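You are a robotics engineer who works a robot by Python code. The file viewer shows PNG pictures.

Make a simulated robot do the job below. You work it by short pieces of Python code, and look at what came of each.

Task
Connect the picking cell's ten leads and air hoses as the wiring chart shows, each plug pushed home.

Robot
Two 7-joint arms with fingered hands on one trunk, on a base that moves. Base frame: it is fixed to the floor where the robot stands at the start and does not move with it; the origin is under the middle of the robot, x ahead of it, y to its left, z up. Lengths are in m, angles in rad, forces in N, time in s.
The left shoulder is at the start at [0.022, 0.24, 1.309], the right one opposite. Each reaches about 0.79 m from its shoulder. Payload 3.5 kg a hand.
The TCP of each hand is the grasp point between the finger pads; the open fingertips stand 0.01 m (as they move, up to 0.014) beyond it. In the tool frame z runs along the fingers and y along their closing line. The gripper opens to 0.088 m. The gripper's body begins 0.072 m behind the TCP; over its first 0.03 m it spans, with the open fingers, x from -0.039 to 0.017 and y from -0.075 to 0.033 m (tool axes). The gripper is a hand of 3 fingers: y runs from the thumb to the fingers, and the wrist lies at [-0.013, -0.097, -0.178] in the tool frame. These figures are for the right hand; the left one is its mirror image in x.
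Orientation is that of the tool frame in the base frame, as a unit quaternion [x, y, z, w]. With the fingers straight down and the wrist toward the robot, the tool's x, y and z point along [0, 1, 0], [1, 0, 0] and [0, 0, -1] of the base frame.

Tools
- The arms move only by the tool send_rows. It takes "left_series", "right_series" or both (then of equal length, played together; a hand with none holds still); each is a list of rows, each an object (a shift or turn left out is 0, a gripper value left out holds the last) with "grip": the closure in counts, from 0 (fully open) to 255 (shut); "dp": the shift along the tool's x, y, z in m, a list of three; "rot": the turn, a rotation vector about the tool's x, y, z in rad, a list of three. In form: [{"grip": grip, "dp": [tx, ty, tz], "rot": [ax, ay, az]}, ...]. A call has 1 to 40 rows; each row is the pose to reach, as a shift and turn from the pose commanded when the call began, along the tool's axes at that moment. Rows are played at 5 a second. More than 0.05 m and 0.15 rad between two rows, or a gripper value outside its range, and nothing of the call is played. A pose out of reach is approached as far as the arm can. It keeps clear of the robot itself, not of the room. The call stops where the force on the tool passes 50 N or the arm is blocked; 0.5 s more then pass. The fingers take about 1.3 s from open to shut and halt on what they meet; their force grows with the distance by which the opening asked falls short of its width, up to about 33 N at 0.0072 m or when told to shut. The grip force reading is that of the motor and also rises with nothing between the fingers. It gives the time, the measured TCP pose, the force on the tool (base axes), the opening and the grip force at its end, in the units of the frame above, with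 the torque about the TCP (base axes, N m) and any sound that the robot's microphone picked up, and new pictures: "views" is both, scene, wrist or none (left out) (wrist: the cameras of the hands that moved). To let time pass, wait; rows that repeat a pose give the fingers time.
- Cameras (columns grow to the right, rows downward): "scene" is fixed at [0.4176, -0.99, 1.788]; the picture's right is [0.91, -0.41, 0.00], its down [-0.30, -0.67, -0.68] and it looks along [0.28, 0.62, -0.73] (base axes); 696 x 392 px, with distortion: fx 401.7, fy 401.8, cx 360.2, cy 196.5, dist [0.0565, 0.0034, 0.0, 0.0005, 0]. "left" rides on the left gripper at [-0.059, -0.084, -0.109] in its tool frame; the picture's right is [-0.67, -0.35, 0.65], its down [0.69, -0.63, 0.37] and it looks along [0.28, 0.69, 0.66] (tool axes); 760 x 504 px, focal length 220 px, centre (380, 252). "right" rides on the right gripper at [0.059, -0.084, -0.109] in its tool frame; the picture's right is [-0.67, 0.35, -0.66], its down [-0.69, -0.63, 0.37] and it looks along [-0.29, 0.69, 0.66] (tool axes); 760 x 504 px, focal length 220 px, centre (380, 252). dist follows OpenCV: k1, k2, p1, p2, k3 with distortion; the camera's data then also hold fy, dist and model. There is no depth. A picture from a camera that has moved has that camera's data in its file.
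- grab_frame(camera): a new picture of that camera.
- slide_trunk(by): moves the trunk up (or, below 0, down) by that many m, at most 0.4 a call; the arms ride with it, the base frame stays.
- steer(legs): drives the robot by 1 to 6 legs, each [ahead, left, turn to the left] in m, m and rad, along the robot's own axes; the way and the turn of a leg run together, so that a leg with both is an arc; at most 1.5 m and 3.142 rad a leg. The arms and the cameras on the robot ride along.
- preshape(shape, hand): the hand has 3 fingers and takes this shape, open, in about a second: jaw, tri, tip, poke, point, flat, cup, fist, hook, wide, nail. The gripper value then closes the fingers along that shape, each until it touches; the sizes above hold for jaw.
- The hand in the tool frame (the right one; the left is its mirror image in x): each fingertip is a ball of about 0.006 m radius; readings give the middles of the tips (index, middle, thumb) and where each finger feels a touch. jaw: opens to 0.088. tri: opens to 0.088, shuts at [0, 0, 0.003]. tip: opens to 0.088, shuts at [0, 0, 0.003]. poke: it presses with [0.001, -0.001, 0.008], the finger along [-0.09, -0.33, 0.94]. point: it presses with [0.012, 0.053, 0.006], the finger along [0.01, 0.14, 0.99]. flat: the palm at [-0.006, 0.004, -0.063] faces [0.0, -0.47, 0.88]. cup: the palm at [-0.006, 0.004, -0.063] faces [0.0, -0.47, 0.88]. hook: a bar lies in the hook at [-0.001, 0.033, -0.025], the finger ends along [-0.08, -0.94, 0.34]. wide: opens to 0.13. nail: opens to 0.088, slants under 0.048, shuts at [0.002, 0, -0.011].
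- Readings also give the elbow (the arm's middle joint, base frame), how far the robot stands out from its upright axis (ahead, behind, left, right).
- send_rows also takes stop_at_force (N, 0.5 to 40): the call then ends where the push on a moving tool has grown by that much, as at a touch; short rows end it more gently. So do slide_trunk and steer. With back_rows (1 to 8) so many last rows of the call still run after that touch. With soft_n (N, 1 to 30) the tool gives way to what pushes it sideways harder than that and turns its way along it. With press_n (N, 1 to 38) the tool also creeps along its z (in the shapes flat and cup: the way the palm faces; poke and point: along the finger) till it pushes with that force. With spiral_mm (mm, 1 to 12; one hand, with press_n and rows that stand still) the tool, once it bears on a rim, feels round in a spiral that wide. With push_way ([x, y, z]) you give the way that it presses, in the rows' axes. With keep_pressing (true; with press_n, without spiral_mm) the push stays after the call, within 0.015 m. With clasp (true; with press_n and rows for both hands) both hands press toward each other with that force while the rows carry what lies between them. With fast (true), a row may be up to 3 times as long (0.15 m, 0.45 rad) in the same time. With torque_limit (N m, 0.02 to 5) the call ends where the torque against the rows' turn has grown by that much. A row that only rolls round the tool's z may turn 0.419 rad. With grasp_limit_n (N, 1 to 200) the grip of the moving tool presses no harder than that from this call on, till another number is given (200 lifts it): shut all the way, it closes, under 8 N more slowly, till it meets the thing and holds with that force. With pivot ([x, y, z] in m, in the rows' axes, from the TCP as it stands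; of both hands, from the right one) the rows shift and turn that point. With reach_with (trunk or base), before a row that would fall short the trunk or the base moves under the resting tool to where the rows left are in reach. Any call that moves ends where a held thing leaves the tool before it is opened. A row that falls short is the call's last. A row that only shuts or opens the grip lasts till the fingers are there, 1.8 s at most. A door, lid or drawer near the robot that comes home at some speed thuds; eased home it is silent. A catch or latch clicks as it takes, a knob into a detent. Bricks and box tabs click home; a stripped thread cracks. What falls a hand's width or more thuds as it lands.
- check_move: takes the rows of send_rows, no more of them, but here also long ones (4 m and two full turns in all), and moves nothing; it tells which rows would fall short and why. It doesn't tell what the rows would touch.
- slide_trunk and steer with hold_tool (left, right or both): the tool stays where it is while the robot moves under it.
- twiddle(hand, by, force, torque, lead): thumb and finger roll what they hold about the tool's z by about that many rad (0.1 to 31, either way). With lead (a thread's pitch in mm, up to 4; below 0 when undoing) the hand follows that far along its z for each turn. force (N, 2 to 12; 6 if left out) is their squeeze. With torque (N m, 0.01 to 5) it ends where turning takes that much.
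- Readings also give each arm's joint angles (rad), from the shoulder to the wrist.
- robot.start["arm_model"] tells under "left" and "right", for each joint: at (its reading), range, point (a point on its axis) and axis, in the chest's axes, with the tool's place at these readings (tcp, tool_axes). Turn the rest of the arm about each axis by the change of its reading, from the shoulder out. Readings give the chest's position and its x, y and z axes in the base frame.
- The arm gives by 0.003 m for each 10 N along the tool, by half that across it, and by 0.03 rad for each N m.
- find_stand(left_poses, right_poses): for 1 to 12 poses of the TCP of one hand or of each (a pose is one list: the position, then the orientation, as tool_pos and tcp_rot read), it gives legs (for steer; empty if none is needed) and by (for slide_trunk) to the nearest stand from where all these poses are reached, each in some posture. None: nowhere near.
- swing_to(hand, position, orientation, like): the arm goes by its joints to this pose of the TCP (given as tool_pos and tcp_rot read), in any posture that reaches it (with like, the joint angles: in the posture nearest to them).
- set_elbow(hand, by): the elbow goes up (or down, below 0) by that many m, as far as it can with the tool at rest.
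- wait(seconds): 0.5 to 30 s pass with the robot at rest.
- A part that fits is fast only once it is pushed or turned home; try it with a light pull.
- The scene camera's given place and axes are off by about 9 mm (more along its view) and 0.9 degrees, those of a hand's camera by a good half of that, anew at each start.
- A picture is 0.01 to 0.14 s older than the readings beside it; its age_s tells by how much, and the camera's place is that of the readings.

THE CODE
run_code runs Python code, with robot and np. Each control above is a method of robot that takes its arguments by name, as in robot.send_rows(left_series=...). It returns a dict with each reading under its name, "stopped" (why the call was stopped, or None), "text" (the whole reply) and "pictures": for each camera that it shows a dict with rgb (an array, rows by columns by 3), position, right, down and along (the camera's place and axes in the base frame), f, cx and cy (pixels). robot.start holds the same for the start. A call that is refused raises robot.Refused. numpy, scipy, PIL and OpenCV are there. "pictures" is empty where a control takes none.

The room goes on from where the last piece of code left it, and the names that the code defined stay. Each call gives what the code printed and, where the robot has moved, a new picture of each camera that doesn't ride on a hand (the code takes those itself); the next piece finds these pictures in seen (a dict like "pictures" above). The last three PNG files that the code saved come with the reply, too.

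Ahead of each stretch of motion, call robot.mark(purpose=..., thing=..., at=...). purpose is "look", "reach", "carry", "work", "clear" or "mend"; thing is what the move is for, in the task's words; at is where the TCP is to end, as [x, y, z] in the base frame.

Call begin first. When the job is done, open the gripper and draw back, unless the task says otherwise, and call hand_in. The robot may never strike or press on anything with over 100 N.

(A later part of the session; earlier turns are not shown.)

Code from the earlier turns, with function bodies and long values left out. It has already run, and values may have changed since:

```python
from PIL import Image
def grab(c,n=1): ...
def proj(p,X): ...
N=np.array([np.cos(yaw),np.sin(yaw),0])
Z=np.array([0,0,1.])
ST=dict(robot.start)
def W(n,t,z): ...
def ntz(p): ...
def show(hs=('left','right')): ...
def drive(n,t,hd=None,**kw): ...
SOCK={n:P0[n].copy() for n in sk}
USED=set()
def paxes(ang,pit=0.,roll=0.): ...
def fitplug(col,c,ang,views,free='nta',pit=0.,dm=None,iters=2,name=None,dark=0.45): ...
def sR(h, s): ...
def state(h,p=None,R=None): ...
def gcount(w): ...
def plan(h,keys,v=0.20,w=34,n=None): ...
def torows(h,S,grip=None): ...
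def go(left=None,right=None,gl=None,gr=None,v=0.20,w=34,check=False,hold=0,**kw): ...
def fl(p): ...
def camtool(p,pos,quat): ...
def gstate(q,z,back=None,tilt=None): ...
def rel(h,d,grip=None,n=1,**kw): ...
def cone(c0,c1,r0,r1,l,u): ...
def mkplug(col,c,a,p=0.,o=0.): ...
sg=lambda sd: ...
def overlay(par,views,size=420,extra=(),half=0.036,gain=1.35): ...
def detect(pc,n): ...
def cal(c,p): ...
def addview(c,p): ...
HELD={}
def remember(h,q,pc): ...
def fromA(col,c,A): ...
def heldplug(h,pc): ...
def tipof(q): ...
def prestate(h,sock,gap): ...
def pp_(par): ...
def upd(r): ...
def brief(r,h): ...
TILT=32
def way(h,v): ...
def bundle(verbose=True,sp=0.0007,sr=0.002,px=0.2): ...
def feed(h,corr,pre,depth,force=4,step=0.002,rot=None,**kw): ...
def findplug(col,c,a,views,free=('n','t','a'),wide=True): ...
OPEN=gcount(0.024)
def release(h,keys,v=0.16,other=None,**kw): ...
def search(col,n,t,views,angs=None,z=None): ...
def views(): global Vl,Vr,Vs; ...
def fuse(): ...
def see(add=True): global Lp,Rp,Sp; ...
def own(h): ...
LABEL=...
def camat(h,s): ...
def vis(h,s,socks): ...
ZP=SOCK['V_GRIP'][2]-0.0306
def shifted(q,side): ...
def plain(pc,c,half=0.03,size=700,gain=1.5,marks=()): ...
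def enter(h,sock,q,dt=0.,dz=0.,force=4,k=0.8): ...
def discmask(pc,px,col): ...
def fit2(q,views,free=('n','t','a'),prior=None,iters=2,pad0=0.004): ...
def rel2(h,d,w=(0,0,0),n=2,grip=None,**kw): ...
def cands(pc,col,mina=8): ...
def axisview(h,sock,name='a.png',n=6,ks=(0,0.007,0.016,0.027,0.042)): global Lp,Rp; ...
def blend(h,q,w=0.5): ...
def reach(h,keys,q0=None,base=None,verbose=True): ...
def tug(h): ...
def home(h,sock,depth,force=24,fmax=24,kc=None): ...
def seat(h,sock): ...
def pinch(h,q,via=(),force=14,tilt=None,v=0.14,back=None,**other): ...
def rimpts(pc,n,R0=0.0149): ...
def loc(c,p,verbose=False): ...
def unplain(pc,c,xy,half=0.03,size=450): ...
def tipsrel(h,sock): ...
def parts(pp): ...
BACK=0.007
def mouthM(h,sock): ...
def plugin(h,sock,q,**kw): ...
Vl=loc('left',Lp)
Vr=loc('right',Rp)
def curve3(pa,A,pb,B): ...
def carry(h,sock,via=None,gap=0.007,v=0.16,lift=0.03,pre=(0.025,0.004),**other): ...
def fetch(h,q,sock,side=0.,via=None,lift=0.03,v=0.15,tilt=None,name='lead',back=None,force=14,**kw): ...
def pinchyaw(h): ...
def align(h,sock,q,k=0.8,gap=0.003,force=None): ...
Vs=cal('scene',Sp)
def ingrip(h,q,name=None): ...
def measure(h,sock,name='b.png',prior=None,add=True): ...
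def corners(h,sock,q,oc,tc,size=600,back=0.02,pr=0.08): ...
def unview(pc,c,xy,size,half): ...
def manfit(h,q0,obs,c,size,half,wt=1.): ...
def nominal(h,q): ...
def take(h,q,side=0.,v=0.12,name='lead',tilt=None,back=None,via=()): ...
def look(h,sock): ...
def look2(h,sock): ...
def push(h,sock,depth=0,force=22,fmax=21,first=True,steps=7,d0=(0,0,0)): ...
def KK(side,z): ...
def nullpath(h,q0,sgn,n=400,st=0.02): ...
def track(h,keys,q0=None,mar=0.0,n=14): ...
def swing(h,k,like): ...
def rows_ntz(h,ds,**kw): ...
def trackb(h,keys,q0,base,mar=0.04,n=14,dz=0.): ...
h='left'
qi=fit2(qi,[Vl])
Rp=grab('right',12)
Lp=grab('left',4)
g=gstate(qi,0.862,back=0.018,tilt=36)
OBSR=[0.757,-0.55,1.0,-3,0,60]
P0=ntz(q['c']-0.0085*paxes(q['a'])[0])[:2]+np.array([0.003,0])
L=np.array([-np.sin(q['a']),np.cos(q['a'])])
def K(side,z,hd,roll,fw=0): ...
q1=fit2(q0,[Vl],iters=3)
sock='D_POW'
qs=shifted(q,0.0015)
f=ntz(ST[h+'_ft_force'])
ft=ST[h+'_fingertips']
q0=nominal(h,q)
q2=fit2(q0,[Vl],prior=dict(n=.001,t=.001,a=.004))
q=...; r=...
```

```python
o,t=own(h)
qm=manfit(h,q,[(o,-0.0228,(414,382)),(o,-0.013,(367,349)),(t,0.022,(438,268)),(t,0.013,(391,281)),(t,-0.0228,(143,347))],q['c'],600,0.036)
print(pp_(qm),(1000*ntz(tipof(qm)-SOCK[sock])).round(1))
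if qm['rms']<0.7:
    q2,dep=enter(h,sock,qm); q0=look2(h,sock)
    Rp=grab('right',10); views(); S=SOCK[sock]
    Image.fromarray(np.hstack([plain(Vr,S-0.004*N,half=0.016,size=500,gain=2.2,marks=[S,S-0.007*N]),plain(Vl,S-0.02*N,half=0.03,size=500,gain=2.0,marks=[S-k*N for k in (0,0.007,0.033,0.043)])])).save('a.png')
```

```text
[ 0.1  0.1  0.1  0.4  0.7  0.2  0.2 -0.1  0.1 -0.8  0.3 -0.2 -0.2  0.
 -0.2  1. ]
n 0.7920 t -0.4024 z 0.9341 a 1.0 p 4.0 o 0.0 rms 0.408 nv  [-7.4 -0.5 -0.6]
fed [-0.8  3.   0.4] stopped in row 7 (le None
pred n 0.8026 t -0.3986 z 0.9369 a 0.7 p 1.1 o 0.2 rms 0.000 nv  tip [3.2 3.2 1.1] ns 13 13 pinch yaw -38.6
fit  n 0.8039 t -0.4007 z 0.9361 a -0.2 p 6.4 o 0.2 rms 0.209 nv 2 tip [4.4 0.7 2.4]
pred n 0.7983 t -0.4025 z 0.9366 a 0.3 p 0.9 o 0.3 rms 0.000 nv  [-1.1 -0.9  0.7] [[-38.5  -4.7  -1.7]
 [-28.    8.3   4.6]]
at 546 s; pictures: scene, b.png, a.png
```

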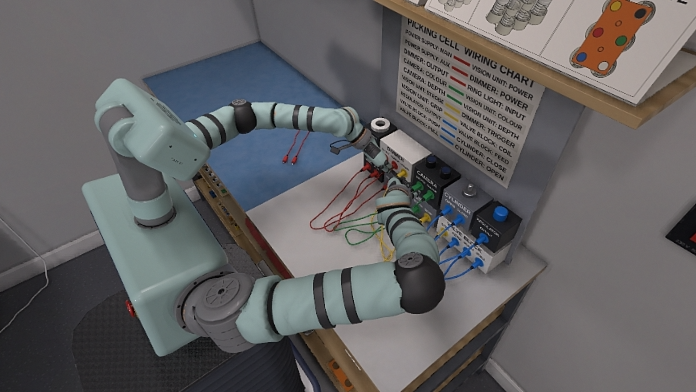

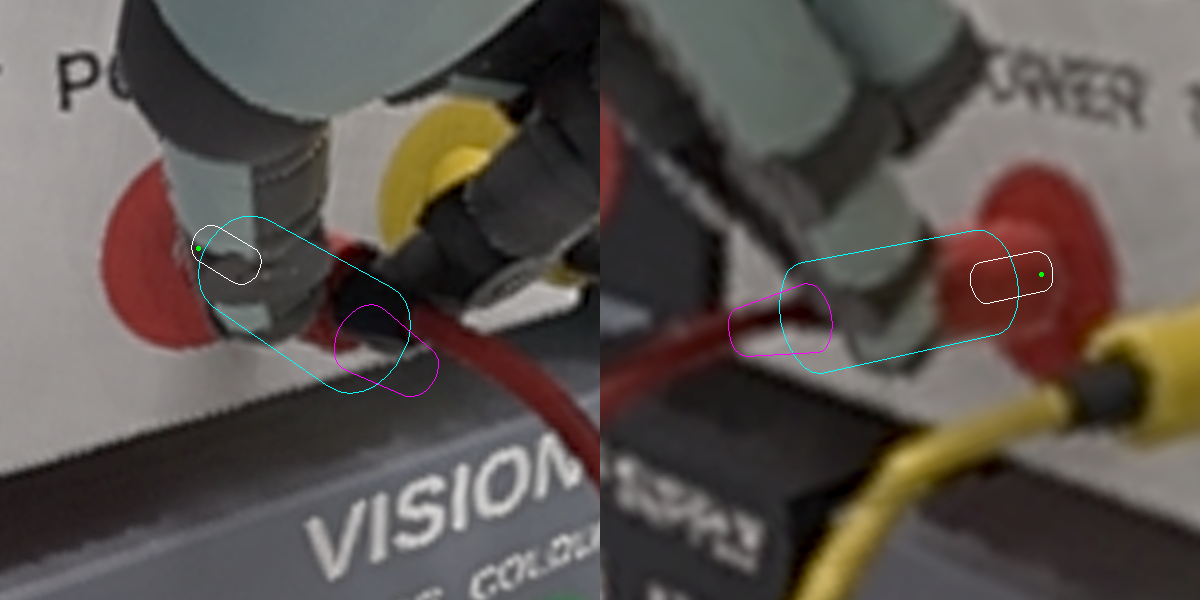

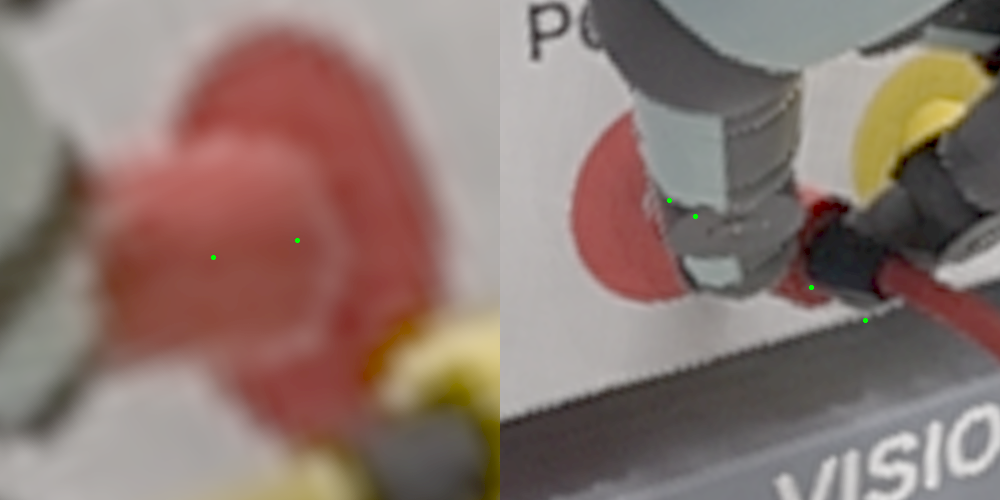

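```python
print(r['text'][:200]); robot.mark(purpose='mend',thing='red plug in dimmer POWER: grip anew',at=fl(SOCK[sock]-0.022*N))
r=rel(h,[0,0,0],n=3,grip=gcount(0.022)); print(ntz(ST[h+'_ft_force']).round(1),ST[h+'_fingertips'],r.get('heard'))
see(add=False); print(state(h).round(4),tipsrel(h,sock)); axisview(h,sock,ks=(0,0.007,0.027,0.037))
o,t=own(h); q=fit2(mkplug('r',S-0.015*N,0.),[o,t],free=('n','t','z','a','p'),prior=dict(n=.006,t=.001,z=.001,a=.08,p=.08),iters=3); print(pp_(q),(1000*ntz(q['c']-S)).round(1))
```

```text
clock: 543.1
left_tool_pos: [0.8532, -0.2209, 0.9396]
left_tcp_rot: [0.945, 0.108, 0.307, -0.031]
left_ft_force: [-0.2, -0.4, 0.0]
left_ft_torque: [0.02, -0.03, -0.02]
left_width: 0.007
left_gripper_f
[-1.   0.3 -0.2] [[0.0004, 0.0176, 0.0039], [0.0065, -0.0037, -0.0408], [0.0002, -0.017, 0.003]] None
[ 0.7894 -0.4037  0.9415 -0.6401 -0.0059 32.492 ] [[-29.7 -19.9   2.2]
 [-30.   14.7   2.8]]
n 0.8035 t -0.4035 z 0.9355 a 0.9 p 0.3 o 0.0 rms 0.162 nv 2 [-18.   -2.1  -0.7]
at 548 s; pictures: scene, a.png
```

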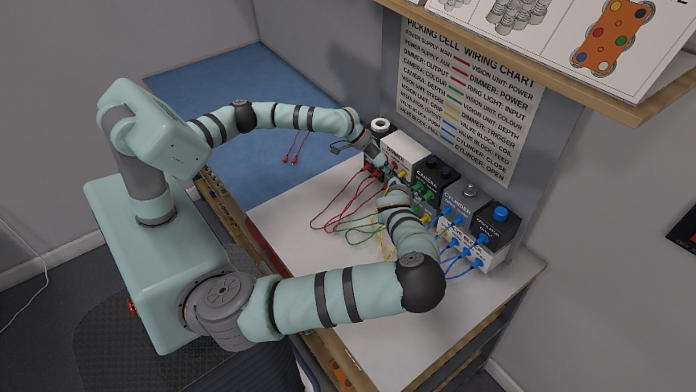

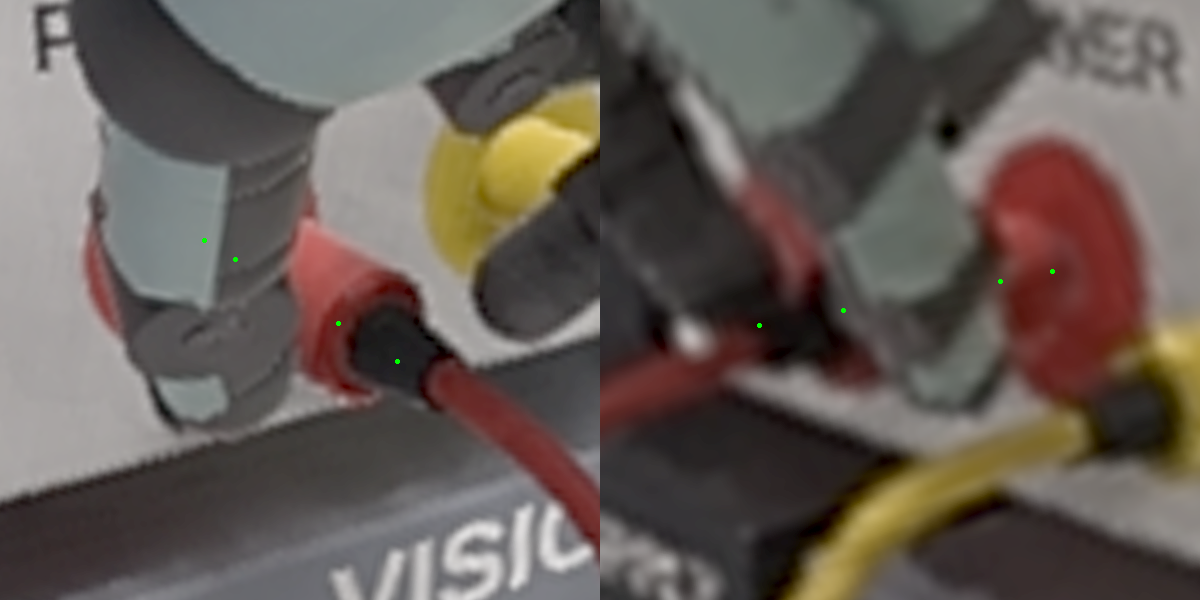

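```python
r=rel(h,[0.0058,0.0018,-0.0025],n=2,grip=gcount(0.018)); see(add=False); print(tipsrel(h,sock),ntz(ST[h+'_ft_force']).round(1))
r=upd(robot.send_rows(left_series=[{'grip':255}]*2,grasp_limit_n=10)); print(ST[h+'_gripper_force'],ST[h+'_fingertips'],ntz(ST[h+'_ft_force']).round(1),r.get('heard'))
see(add=False); print(tipsrel(h,sock)); axisview(h,sock,ks=(0,0.007,0.031,0.041))
```

```text
[[-21.6 -11.2  -0. ]
 [-20.4  14.7   1.6]] [0.  0.1 0.1]
10.4 [[-0.0004, 0.0106, 0.0027], [0.0076, -0.0036, -0.0472], [0.0008, -0.0098, 0.0018]] [-0.3 -0.1  0.5] None
[[-20.2  -8.4   0.4]
 [-19.6  12.    1.7]]
at 551 s; pictures: scene, a.png
```

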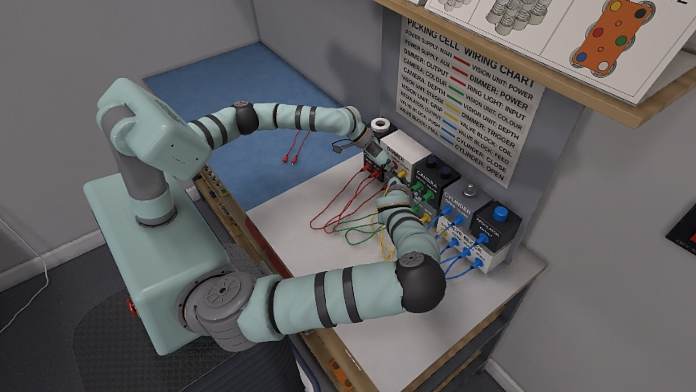

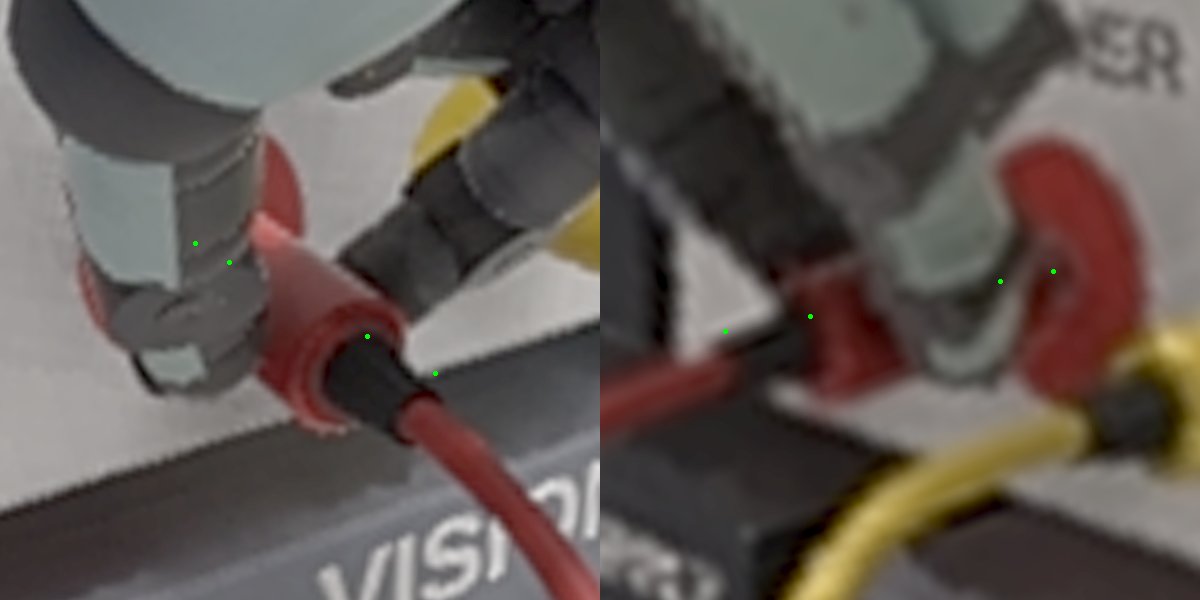

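```python
robot.mark(purpose='work',thing='plug into '+LABEL[sock],at=fl(SOCK[sock]-0.015*N))
q3,hd=push(h,sock,first=False,d0=(-0.001,-0.0003,0.0018),force=19)
```

```text
step 0 F [-7.7 -0.9 -0.8] M [0.01 0.01 0.01] gf 19.2 tips [-0.0004, 0.0093, 0.003] [-0.0025, -0.0091, 0.0011] gap 19.9 None None
 step 1 F [-11.9  -2.8   0.4] M [-0.01 -0.02 -0.04] gf 18.6 tips [-0.0011, 0.0095, 0.0033] [-0.0032, -0.0097, 0.0008] gap 17.2 None None
 step 2 F [-13.1  -0.6   1.2] M [ 0.01 -0.01 -0.02] gf 19.1 tips [-0.0019, 0.0111, 0.0037] [-0.0032, -0.0097, 0.0008] gap 11.8 None snap
seat [-13.5   0.2  -0.3] 0.143
at 553 s; pictures: scene, c.png
```

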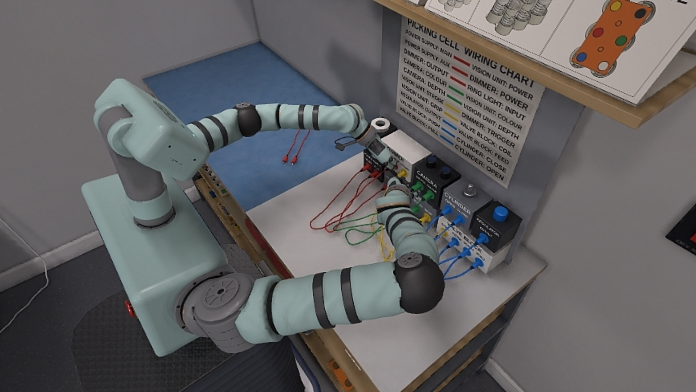

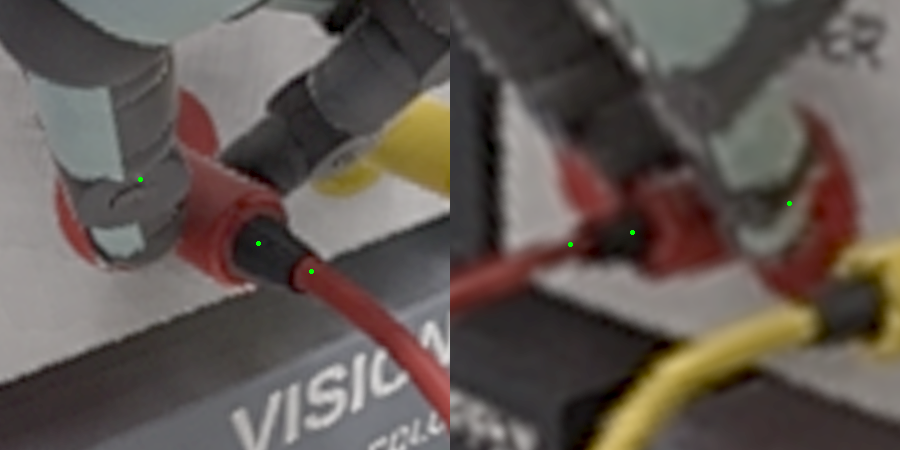

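```python
show()
print(USED)
```

```text
left ntz [ 0.8093 -0.4     0.9428] F [-13.1  -0.6   1.2] w 0.012 gf 19.1 elb [ 0.49 -0.13  1.1 ] q [ 1.4   0.64 -1.07  1.14  1.82 -0.91 -0.89]
right ntz [ 0.7531 -0.5501  1.0009] F [-0.9 -0.1 -0.6] w 0.0242 gf 0.0 elb [ 0.46 -0.85  1.23] q [ 1.8   1.09 -1.83  1.87  0.2  -0.44  0.68]
base [ 0.135 -0.451] 12.8 chest z 1.145 t 553.2 stopped None
{'VB_PULL', 'P_MAIN', 'D_TRG', 'V_GRIP', 'CY_OPEN', 'V_POW', 'V_COL', 'V_STR', 'REG', 'C_COL', 'VB_PUSH', 'CY_CLOSE', 'VB_FEED', 'P_AUX', 'C_DEP', 'VB_COIL', 'V_DEP'}
at 553 s; pictures: none, as the robot has not moved
```

```python
print({k:ntz(v).round(4) for k,v in SOCK.items() if k in('D_OUT','RL_IN','D_POW','D_TRG')})
```

```text
{'RL_IN': array([ 0.8217, -0.2817,  0.9362]), 'D_OUT': array([ 0.8215, -0.3575,  0.9362]), 'D_POW': array([ 0.8214, -0.4015,  0.9362]), 'D_TRG': array([ 0.8213, -0.4454,  0.9362])}
at 553 s; pictures: none, as the robot has not moved
```

```python
h='left'; sock='D_POW'
tug(h); q=seat(h,sock); show()
```

```text
pull [ 1.7 -0.9  1.4] None
seat [-13.7   0.7  -1.4] 0.154
left ntz [ 0.8056 -0.3993  0.9415] F [ 1.7 -0.9  1.4] w 0.0112 gf 18.8 elb [ 0.49 -0.12  1.1 ] q [ 1.4   0.66 -1.08  1.2   1.79 -0.9  -0.85]
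right ntz [ 0.7557 -0.5502  0.9991] F [0.3 0.2 0.5] w 0.0242 gf 0.1 elb [ 0.45 -0.85  1.23] q [ 1.8   1.09 -1.83  1.88  0.2  -0.44  0.68]
base [ 0.135 -0.451] 12.8 chest z 1.1458 t 554.1 stopped None
at 554 s; pictures: scene, c.png
```

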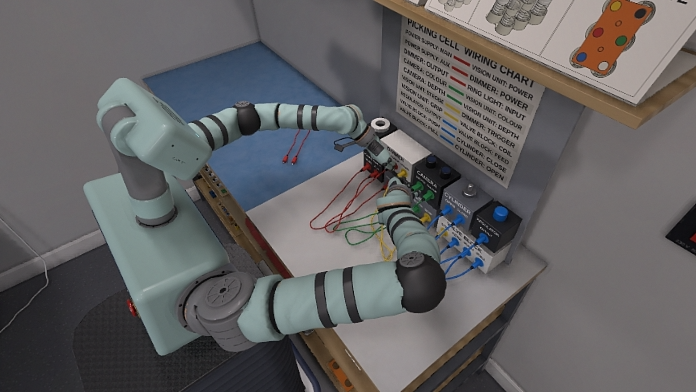

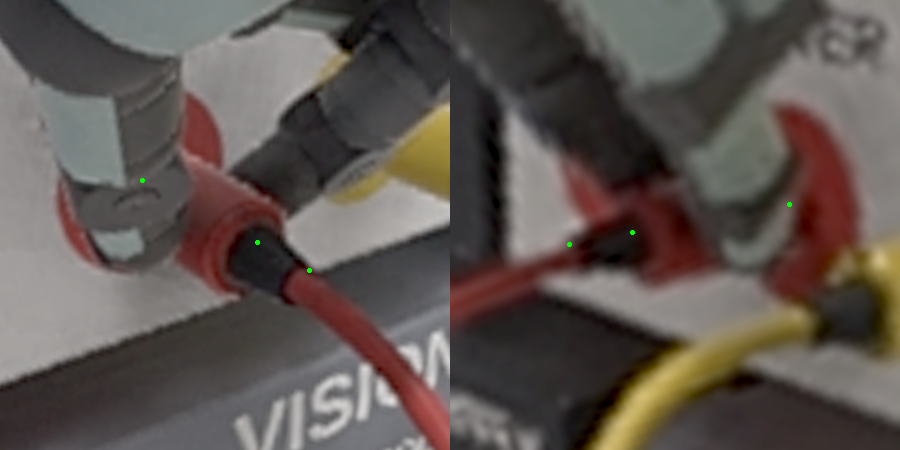

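```python
USED.add('D_POW')
print(state('left').round(3),state('right').round(3),BACK,TILT,OPEN)
see(add=False); print(cands(Vs,'r'))
qB=dict(n=0.655,t=-0.052,a=np.radians(-135)); qA=dict(n=0.634,t=-0.028,a=np.radians(-135))
q0=ST['right_joint angles']
for base in (-0.08,-0.04,0.0,0.04):
  for tilt in (30,36):
    c0=base+0.451
    keys=[[0.70,-0.55+c0,1.0,-20,0,45],[0.66,base-0.06,0.97,-80,0,36],gstate(qB,0.86,back=0.016,tilt=tilt),gstate(qB,0.8105,tilt=tilt),[0.66,-0.14,0.90,-80,0,tilt],[0.76,-0.28,0.94,-5,0,tilt-5],[0.806,-0.282,0.94,0,0,tilt-5],[0.806,-0.358,0.94,0,0,tilt-5]]
    o=trackb('right',keys,q0,base); print(base,tilt,[x[0] for x in o],o[3][1:],o[6][1:])
```

```text
[ 0.806 -0.399  0.941 -0.92   0.06  33.073] [ 0.756 -0.55   0.999 -3.027 -0.05  59.88 ] 0.007 32 185
[([0.634, -0.028], 224), ([0.657, -0.052], 222), ([0.389, -0.417], 277), ([0.388, -0.447], 222)]
-0.08 30 [np.float64(0.3), np.float64(0.0), np.float64(10.4), np.float64(14.1), np.float64(3.1), np.float64(0.2), np.float64(0.3), np.float64(0.2)] ([1.57, -0.3, -1.61, 0.26, 1.83, -2.16, 2.27], [0.44, -0.12, 1.07]) ([1.44, 0.95, -1.29, 1.08, 2.43, -1.02, -1.26], [0.47, -0.47, 1.14])
-0.08 36 [np.float64(0.3), np.float64(0.0), np.float64(24.8), np.float64(28.6), np.float64(17.6), np.float64(0.3), np.float64(0.3), np.float64(0.2)] ([1.56, -0.29, -1.57, 0.27, 1.83, -2.24, 2.27], [0.44, -0.13, 1.07]) ([1.45, 1.01, -1.35, 1.2, 2.4, -0.83, -1.34], [0.46, -0.49, 1.15])
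-0.04 30 [np.float64(0.3), np.float64(0.0), np.float64(0.2), np.float64(0.2), np.float64(0.2), np.float64(0.3), np.float64(0.3), np.float64(0.3)] ([1.71, -0.18, -2.15, 0.5, 2.35, -2.0, 2.29], [0.46, -0.11, 1.09]) ([1.93, 0.85, -2.47, 1.02, 0.12, 0.92, 0.63], [0.49, -0.38, 1.24])
-0.04 36 [np.float64(0.3), np.float64(0.0), np.float64(4.7), np.float64(9.0), np.float64(0.3), np.float64(0.2), np.float64(0.3), np.float64(0.2)] ([1.59, -0.3, -2.07, 0.19, 2.26, -2.14, 2.16], [0.44, -0.09, 1.06]) ([1.97, 0.89, -2.49, 1.14, 0.29, 0.77, 0.48], [0.48, -0.39, 1.25])
0.0 30 [np.float64(0.3), np.float64(0.0), np.float64(0.1), np.float64(0.1), np.float64(0.0), np.float64(0.2), np.float64(0.3), np.float64(0.3)] ([1.78, -0.0, -2.16, 0.83, 2.3, -1.9, 2.37], [0.49, -0.11, 1.13]) ([1.89, 0.9, -2.46, 0.93, 0.06, 1.03, 0.58], [0.48, -0.36, 1.23])
0.0 36 [np.float64(0.3), np.float64(0.0), np.float64(0.3), np.float64(0.1), np.float64(0.1), np.float64(0.1), np.float64(0.3), np.float64(0.3)] ([1.71, -0.1, -2.2, 0.59, 2.39, -2.04, 2.26], [0.48, -0.09, 1.1]) ([1.86, 1.0, -2.3, 1.07, 0.0, 0.84, 0.57], [0.47, -0.38, 1.23])
0.04 30 [np.float64(0.3), np.float64(0.0), np.float64(0.0), np.float64(0.0), np.float64(0.0), np.float64(0.2), np.float64(0.3), np.float64(1.1)] ([1.81, 0.13, -2.18, 1.02, 2.23, -1.82, 2.4], [0.51, -0.1, 1.15]) ([1.82, 0.93, -2.42, 0.81, -0.02, 1.15, 0.53], [0.48, -0.33, 1.21])
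0.04 36 [np.float64(0.3), np.float64(0.0), np.float64(0.1), np.float64(0.1), np.float64(0.0), np.float64(0.1), np.float64(0.3), np.float64(0.3)] ([1.76, 0.05, -2.2, 0.86, 2.33, -1.94, 2.31], [0.5, -0.08, 1.13]) ([1.8, 1.03, -2.28, 0.96, -0.05, 0.97, 0.51], [0.46, -0.35, 1.22])
at 554 s; pictures: none, as the robot has not moved
```

```python
ql=ST['left_joint angles']
for base in (0.0,0.02):
  for ob in ([0.745,-0.11,0.98,0,0,50],[0.745,-0.12,0.99,-10,0,55],[0.755,-0.19,1.0,-5,0,55],[0.755,-0.20,1.0,-15,0,60]):
    keys=[[0.76,base+0.07,0.98,0,0,35],[0.70,base+0.27,1.02,-5,0,45],[0.72,0.05,1.0,-5,0,50],ob]
    o=trackb('left',keys,ql,base); print(base,ob,[float(x[0]) for x in o],o[1][1:],o[3][1:])
im=Image.fromarray(robot.start['pictures']['scene']['rgb']).resize((1392,784),Image.LANCZOS); im.save('a.png')
print({k:v for k,v in ST.items() if 'stands' in k or 'out' in k})
```

```text
0.0 [0.745, -0.11, 0.98, 0, 0, 50] [0.2, 0.1, 0.1, 0.3] ([0.99, 1.45, -0.77, 1.82, 2.18, -0.79, -1.31], [0.34, 0.51, 1.15]) ([1.41, 0.38, -1.07, 1.44, 0.93, -0.95, -0.15], [0.51, 0.25, 1.08])
0.0 [0.745, -0.12, 0.99, -10, 0, 55] [0.2, 0.1, 0.1, 0.3] ([0.99, 1.45, -0.77, 1.82, 2.18, -0.79, -1.31], [0.34, 0.51, 1.15]) ([1.41, 0.41, -1.08, 1.44, 1.02, -0.77, -0.44], [0.51, 0.26, 1.08])
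0.0 [0.755, -0.19, 1.0, -5, 0, 55] [0.2, 0.1, 0.1, 0.1] ([0.99, 1.45, -0.77, 1.82, 2.18, -0.79, -1.31], [0.34, 0.51, 1.15]) ([1.52, 0.17, -1.08, 1.15, 0.91, -0.8, -0.31], [0.5, 0.18, 1.09])
0.0 [0.755, -0.2, 1.0, -15, 0, 60] [0.2, 0.1, 0.1, 0.1] ([0.99, 1.45, -0.77, 1.82, 2.18, -0.79, -1.31], [0.34, 0.51, 1.15]) ([1.51, 0.19, -1.12, 1.13, 1.03, -0.59, -0.64], [0.5, 0.19, 1.09])
0.02 [0.745, -0.11, 0.98, 0, 0, 50] [0.2, 0.1, 0.1, 0.3] ([0.99, 1.45, -0.77, 1.82, 2.18, -0.79, -1.31], [0.34, 0.53, 1.15]) ([1.43, 0.32, -1.08, 1.38, 0.92, -0.94, -0.15], [0.51, 0.25, 1.08])
0.02 [0.745, -0.12, 0.99, -10, 0, 55] [0.2, 0.1, 0.1, 0.3] ([0.99, 1.45, -0.77, 1.82, 2.18, -0.79, -1.31], [0.34, 0.53, 1.15]) ([1.44, 0.36, -1.09, 1.38, 1.0, -0.76, -0.43], [0.51, 0.26, 1.08])
0.02 [0.755, -0.19, 1.0, -5, 0, 55] [0.2, 0.1, 0.1, 0.1] ([0.99, 1.45, -0.77, 1.82, 2.18, -0.79, -1.31], [0.34, 0.53, 1.15]) ([1.56, 0.1, -1.09, 1.06, 0.91, -0.77, -0.33], [0.5, 0.18, 1.1])
0.02 [0.755, -0.2, 1.0, -15, 0, 60] [0.2, 0.1, 0.1, 0.2] ([0.99, 1.45, -0.77, 1.82, 2.18, -0.79, -1.31], [0.34, 0.53, 1.15]) ([1.55, 0.13, -1.13, 1.04, 1.05, -0.56, -0.66], [0.5, 0.18, 1.1])
{'stands out': [0.682, 0.255, 0.397, 0.481], "left joints allow a turn about the tool's z of": [1.047, -2.793], "right joints allow a turn about the tool's z of": [3.142, -0.698], 'left hand out of reach, approached as far as the arm can': 'row 15 (row 15: joint 1, 2 at its end (1 is at the shoulder); short by 0.016 m and 0.035 rad)'}
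at 554 s; pictures: a.png
```

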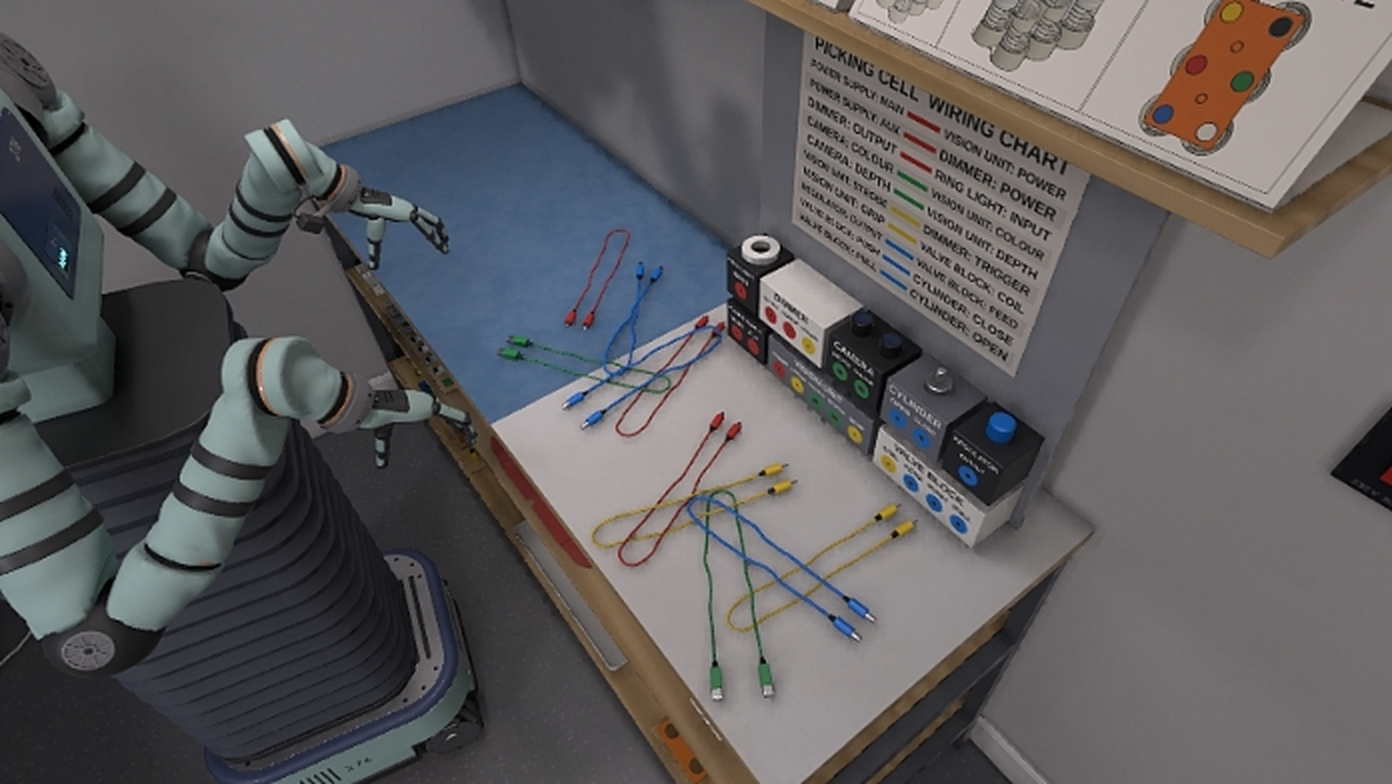

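```python
p0=robot.start['pictures']['scene']; V0=cal('scene',p0)
im=Image.fromarray(p0['rgb']).crop((130,90,330,340)).resize((800,1000),Image.LANCZOS)
from PIL import ImageDraw
d=ImageDraw.Draw(im)
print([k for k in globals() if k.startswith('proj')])
for t in np.arange(-0.4,0.61,0.1):
    for n,z,c in ((0.40,0.80,'yellow'),(0.40,0.0,'cyan')):
        uv=np.array(proj(V0,W(n,t,z))).ravel()[:2]; x,y=(uv[0]-130)*4,(uv[1]-90)*4; d.ellipse((x-3,y-3,x+3,y+3),fill=c); d.text((x+5,y),'%.1f'%t,fill=c)
im.save('a.png')
```

```text
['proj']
at 554 s; pictures: a.png
```

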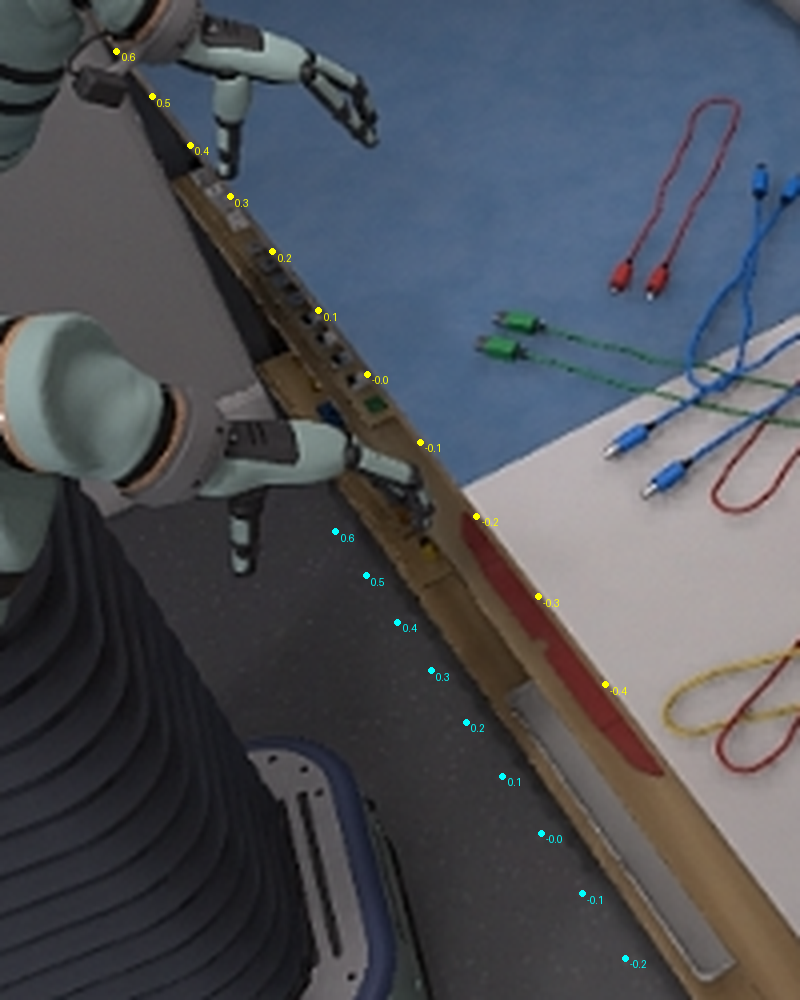

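```python
kl=[[0.755,-0.375,0.995,0,0,36],[0.70,-0.18,1.02,-5,0,45]]; kr=[[0.74,-0.55,1.003,-8,0,56],[0.71,-0.545,1.005,-25,0,48],[0.68,-0.53,0.995,-60,0,40]]
print(track('left',kl)[:3],track('right',kr)[:3])
robot.mark(purpose='clear',thing='dimmer POWER plug',at=fl(W(*kl[-1][:3])))
r=release('left',kl,other=dict(right=kr),v=0.18); print(r['stopped'],r.get('heard')); show()
if not r['stopped']:
    robot.mark(purpose='reach',thing='last red lead',at=fl(W(0.68,-0.07,0.995)))
    r=drive(0.135,0.015); print(r['stopped'],r.get('heard')); show()
    see(); print(cands(Vs,'r'),cands(Vr,'r'),cands(Vl,'r'))
    Image.fromarray(np.hstack([Lp['rgb'],Rp['rgb']])).save('a.png')
```

```text
(np.float64(0.00023459454455167052), np.float64(0.08074511687051023), array([ 0.98969848,  1.44933297, -0.76963704,  1.81944125,  2.19154269,
       -0.7928399 , -1.32073499])) (np.float64(0.0002897221998286104), np.float64(0.0610272516208511), array([ 2.09184396,  0.71371672, -1.89836681,  1.93393366,  1.36259235,
       -1.52732095,  1.56867717]))
None None
left ntz [ 0.7012 -0.178   1.0195] F [0.3 0.2 1.1] w 0.0244 gf 0.1 elb [0.34 0.06 1.15] q [ 0.98  1.44 -0.76  1.81  2.2  -0.8  -1.32]
right ntz [ 0.6781 -0.5279  0.9951] F [-0.5  0.2 -0.2] w 0.0242 gf 0.1 elb [ 0.48 -0.73  1.29] q [ 2.1   0.71 -1.91  1.94  1.37 -1.52  1.57]
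base [ 0.135 -0.451] 12.8 chest z 1.1465 t 558.2 stopped None
None None
left ntz [0.7041 0.2827 1.0198] F [-0.3 -0.3 -0.4] w 0.0244 gf 0.0 elb [0.34 0.52 1.15] q [ 0.98  1.44 -0.75  1.81  2.2  -0.81 -1.33]
right ntz [ 0.6789 -0.0697  0.9952] F [-0.3 -0.1  0.4] w 0.0242 gf 0.0 elb [ 0.48 -0.27  1.29] q [ 2.1   0.72 -1.9   1.94  1.37 -1.52  1.57]
base [0.141 0.016] 12.4 chest z 1.1453 t 561.4 stopped None
[([0.634, -0.028], 224), ([0.657, -0.053], 235)] [([0.704, 0.038], 850), ([0.712, -0.001], 565), ([0.63, -0.03], 585), ([0.652, -0.055], 516)] [([0.628, -0.033], 295), ([0.651, -0.058], 291)]
at 561 s; pictures: scene, a.png
```

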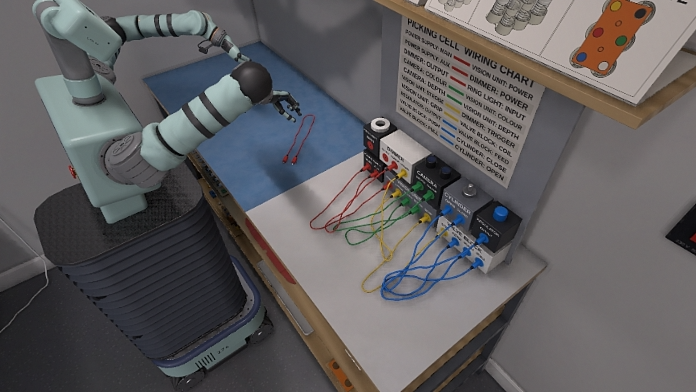

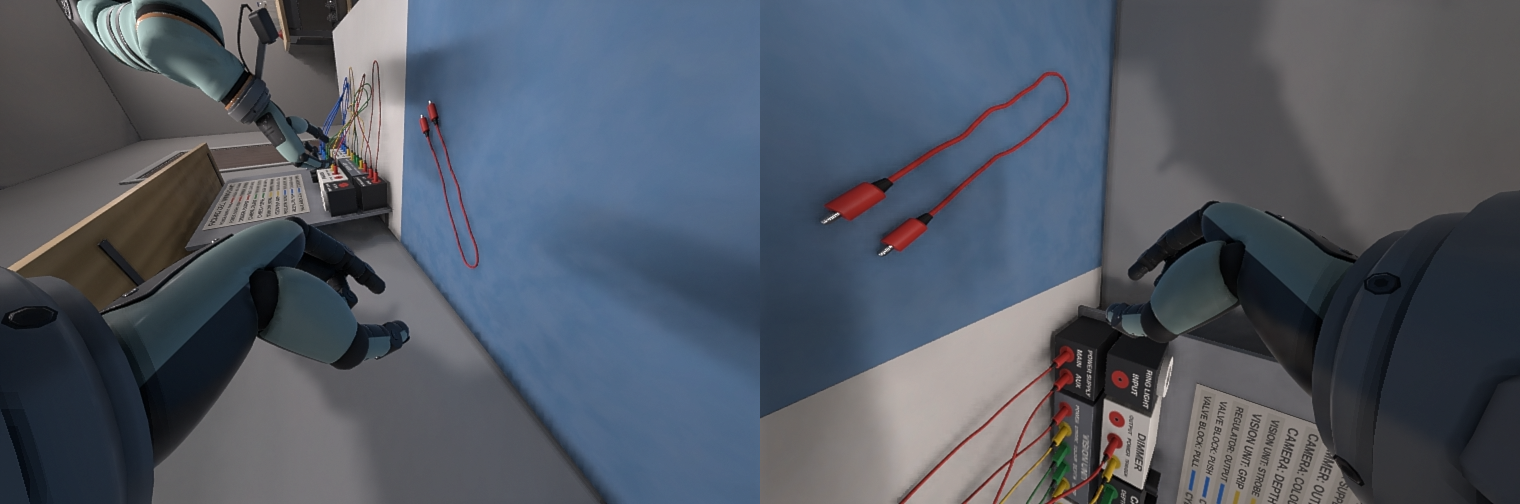

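```python
qB=findplug('r',W(0.653,-0.055,ZP),np.radians(-135),[Vr]); qA=findplug('r',W(0.631,-0.030,ZP),np.radians(-135),[Vr]); print(pp_(qB),pp_(qA))
overlay(qB,[Vr],size=500).save('a.png')
hv=gstate(qB,0.85,back=0.016,tilt=36); keys=[[0.675,-0.055,0.93,-105,0,37],hv]
print(track('right',keys)); go(right=keys,check=True)
```

```text
n 0.6531 t -0.0548 z 0.8060 a -138.7 p 0.0 o 0.0 rms 0.062 nv 1 n 0.6305 t -0.0295 z 0.8060 a -138.7 p 0.0 o 0.0 rms 0.068 nv 1
(np.float64(0.00012085604370502493), np.float64(0.0762406664105375), array([ 1.80175141, -0.02067022, -2.16571417,  0.69283418,  2.48072622,
       -2.10195886,  2.33053297]), array([ 0.4881873 , -0.08716869,  1.13265735]))
14 rows: every row is in reach
right fingertips at the last pose, as now bent (base frame): [[0.673, 0.087, 0.847], [0.667, 0.115, 0.887], [0.644, 0.109, 0.849]]
at 561 s; pictures: scene, a.png
```

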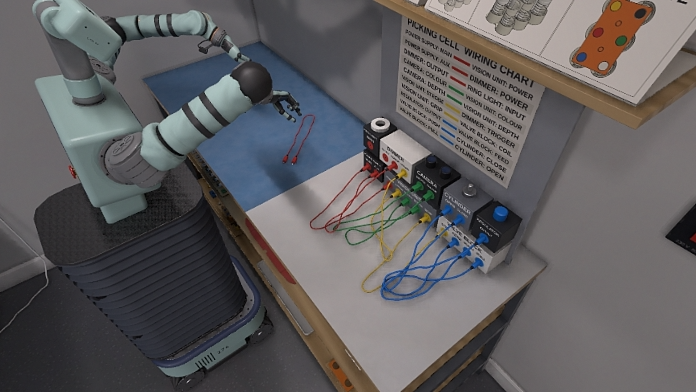

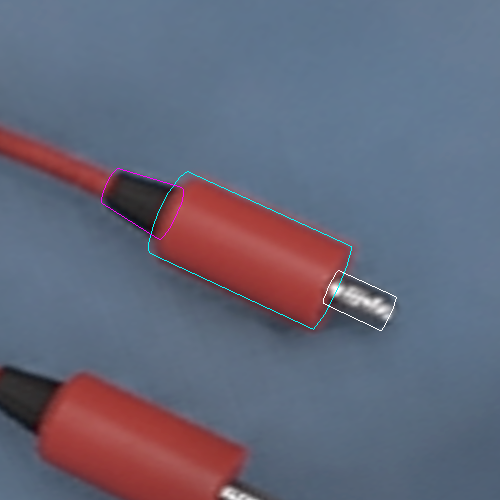

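```python
h='right'
robot.mark(purpose='reach',thing='red lead plug',at=fl(qB['c']))
r=go(right=keys,v=0.16,w=36,hold=1); print(r['stopped']); show()
see(); qB=findplug('r',qB['c'],qB['a'],[Vr]); print(pp_(qB)); 
qA2=findplug('r',qA['c'],qA['a'],[Vr]); print(pp_(qA2))
overlay(qB,[Vr],size=500).save('a.png'); Image.fromarray(Rp['rgb']).save('b.png')
```

```text
None
left ntz [0.7043 0.2811 1.0207] F [-0.7 -0.3  0. ] w 0.0244 gf 0.1 elb [0.34 0.52 1.15] q [ 0.98  1.44 -0.76  1.81  2.2  -0.8  -1.33]
right ntz [ 0.6666 -0.0458  0.8508] F [-0.7  0.2  0.5] w 0.0242 gf 0.1 elb [ 0.49 -0.1   1.13] q [ 1.76 -0.01 -2.05  0.68  2.4  -2.19  2.38]
base [0.141 0.016] 12.4 chest z 1.1474 t 564.9 stopped None
n 0.6522 t -0.0561 z 0.8060 a -138.5 p 0.0 o 0.0 rms 0.164 nv 1
n 0.6298 t -0.0302 z 0.8060 a -138.7 p 0.0 o 0.0 rms 0.158 nv 1
at 565 s; pictures: scene, a.png, b.png
```

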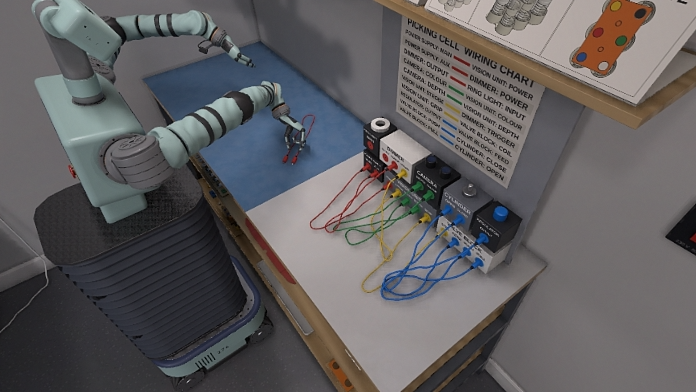

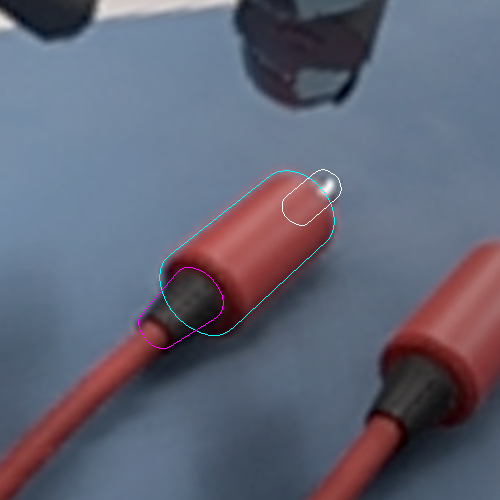

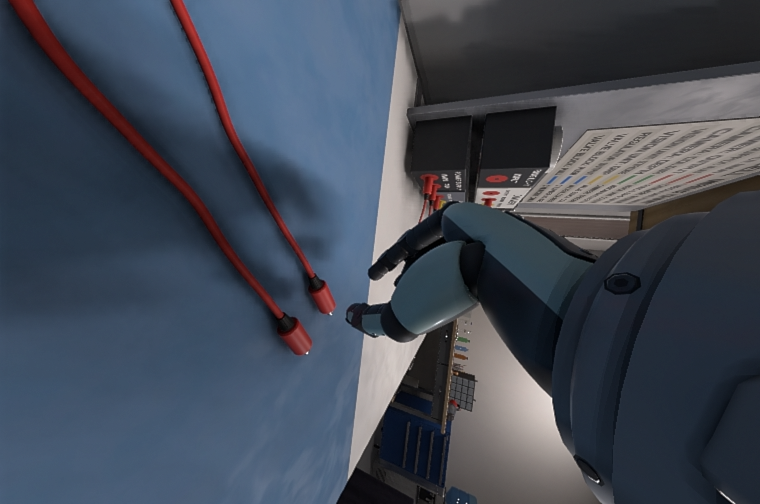

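```python
ok=take('right',qB,name='red lead',tilt=36); show()
```

```text
down [   0.6578   -0.0514    0.8103 -138.7752   -0.156    35.8163] [-0.5 -0.2  0.7] None
pressed 0.8093 [ 0.7 -0.2  0.8] [[0.0028, 0.0196, 0.0095], None, None]
shut 11.8 [[0.0, 0.0095, 0.0034], [-0.0001, -0.0122, 0.0019]] [[0.0009, 0.0078, 0.0053], None, [0.0002, -0.0065, 0.0022]] None
fit rejected n 0.6556 t -0.0553 z 0.8060 a -131.4 p 0.0 o 0.0 rms 0.373 nv 1
True  [-0.0022 -0.0013  0.0069]
left ntz [0.7044 0.28   1.0203] F [ 0.4 -0.4  0.7] w 0.0244 gf 0.0 elb [0.34 0.52 1.15] q [ 0.98  1.44 -0.76  1.81  2.2  -0.8  -1.33]
right ntz [ 0.6568 -0.0526  0.8103] F [ 0.2 -0.   1.9] w 0.0119 gf 11.8 elb [ 0.48 -0.1   1.1 ] q [ 1.68 -0.03 -2.06  0.65  2.32 -2.11  2.37]
base [0.141 0.016] 12.4 chest z 1.1474 t 568.2 stopped None
at 568 s; pictures: scene, a.png
```

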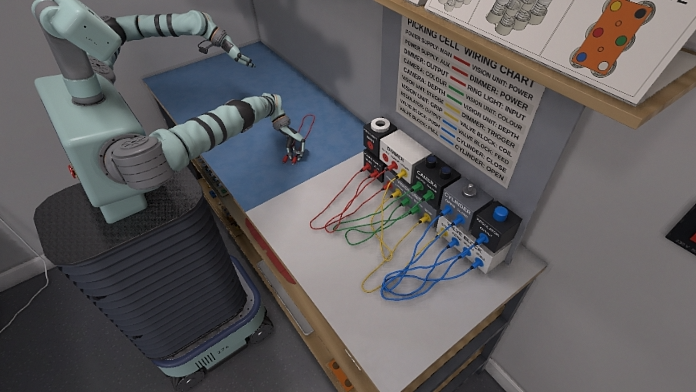

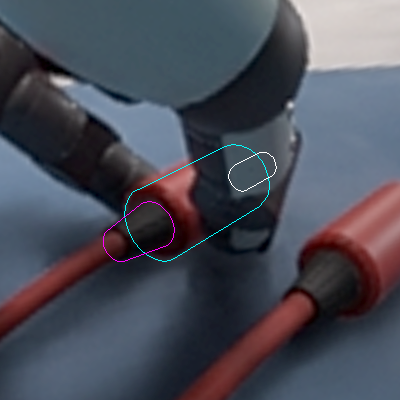

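```python
sock='RL_IN'; print(prestate('right',sock,0.010).round(4))
```

```text
[ 0.7839 -0.2803  0.9405  0.     -0.1296 35.774 ]
at 568 s; pictures: none, as the robot has not moved
```

```python
for ob in ([0.745,-0.12,0.98,0,0,50],[0.78,-0.14,0.96,0,0,50],[0.80,-0.15,0.95,10,0,55],[0.80,-0.15,0.97,10,0,45],[0.82,-0.15,0.96,15,0,55],[0.80,-0.14,0.94,10,0,35],[0.79,-0.15,0.97,5,0,60]):
    w_,j_,q_,e_=track('left',[[0.74,0.10,1.01,0,0,48],ob],mar=0.04); print(ob,round(w_*1000,1),q_.round(2),e_.round(2),vis('left',np.array(ob),['RL_IN']),ntz(camat('left',np.array(ob))['position']).round(3))
via=[[0.662,-0.095,0.87,-115,0,36],[0.68,-0.19,0.925,-65,0,36],[0.73,-0.265,0.945,-18,0,36]]
print(track('right',[[0.657,-0.0526,0.83,-138.7,0,36]]+via+[prestate('right',sock,0.010),[0.808,-0.282,0.94,0,0,25]],mar=0.04))
```

```text
[0.745, -0.12, 0.98, 0, 0, 50] 0.1 [ 1.44  0.32 -1.1   1.38  0.92 -0.94 -0.13] [0.51 0.24 1.08] ['RL_IN: px(373,229) margin 24 dist 0.31 ang 53'] [ 0.623 -0.044  0.999]
[0.78, -0.14, 0.96, 0, 0, 50] 0.1 [ 1.48  0.2  -1.11  1.09  0.95 -0.77 -0.31] [0.51 0.2  1.08] ['RL_IN: px(360,219) margin 24 dist 0.27 ang 56'] [ 0.658 -0.064  0.979]
[0.8, -0.15, 0.95, 10, 0, 55] 0.1 [ 1.47  0.06 -1.09  0.92  0.62 -0.81 -0.06] [0.49 0.16 1.07] ['RL_IN: px(346,192) margin 42 dist 0.24 ang 52'] [ 0.666 -0.096  0.959]
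[0.8, -0.15, 0.97, 10, 0, 45] 0.2 [ 1.59  0.07 -1.1   0.83  1.01 -0.84 -0.19] [0.5  0.16 1.11] ['RL_IN: px(367,190) margin 53 dist 0.24 ang 54'] [ 0.669 -0.096  1.   ]
[0.82, -0.15, 0.96, 15, 0, 55] 0.1 [ 1.55 -0.02 -1.09  0.72  0.63 -0.78 -0.03] [0.49 0.14 1.09] ['RL_IN: px(350,161) margin 70 dist 0.22 ang 54'] [ 0.682 -0.108  0.969]
[0.8, -0.14, 0.94, 10, 0, 35] 0.2 [ 1.59  0.04 -1.09  0.66  1.3  -0.83 -0.4 ] [0.49 0.15 1.11] ['RL_IN: px(340,189) margin 41 dist 0.24 ang 57'] [ 0.676 -0.085  0.99 ]
[0.79, -0.15, 0.97, 5, 0, 60] 0.1 [ 1.43  0.13 -1.07  1.07  0.57 -0.81 -0.11] [0.5  0.19 1.07] ['RL_IN: px(368,200) margin 45 dist 0.25 ang 53'] [ 0.661 -0.085  0.968]
(np.float64(0.00029897719571031836), np.float64(0.13330782404873176), array([ 1.86533431,  0.85950788, -2.5243156 ,  0.85750683,  0.12501753,
        1.10066049,  0.51447174]), array([ 0.48414032, -0.33899775,  1.22202619]))
at 568 s; pictures: none, as the robot has not moved
```

```python
h='right'; sock='RL_IN'
robot.mark(purpose='carry',thing='red lead plug to '+LABEL[sock],at=fl(SOCK[sock]-0.038*N))
r=carry(h,sock,via=via,gap=0.010,v=0.12,lift=0.018,pre=(0.016,0.002),w=30,left=[[0.72,0.18,1.015,-3,0,46],[0.76,0.02,0.99,3,0,49],[0.80,-0.14,0.95,10,0,52]])
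show(); q=look(h,sock)
```

```text
carried [ 0.7844 -0.2784  0.9408  0.0867 -0.1204 35.9813] [-0.2  0.1 -0.7] [[-0.0005, 0.01, 0.0019], [0.0002, -0.0109, 0.0015]] 5.8 None None
left ntz [ 0.8012 -0.1393  0.9499] F [0.6 0.4 0.5] w 0.0244 gf 0.2 elb [0.5  0.18 1.07] q [ 1.48  0.12 -1.09  0.98  0.73 -0.84 -0.07]
right ntz [ 0.7844 -0.2784  0.9408] F [-0.2  0.1 -0.7] w 0.0115 gf 5.8 elb [ 0.44 -0.39  1.25] q [ 1.92  1.1  -2.35  1.29  0.17  0.67  0.42]
base [0.141 0.016] 12.4 chest z 1.1452 t 575.0 stopped None
pred n 0.7894 t -0.2811 z 0.9354 a 0.1 p 0.3 o -0.0 rms 0.000 nv  tip [-10.3   0.6  -0.7] ns 4 6 pinch yaw -2.1
fit  n 0.7895 t -0.2787 z 0.9369 a -0.2 p 16.1 o -0.0 rms 0.130 nv 2 tip [-11.1   2.8   6.8]
[[-36.2  12.3   2.6]
 [-37.   -8.6   2.6]]
at 575 s; pictures: scene, b.png
```

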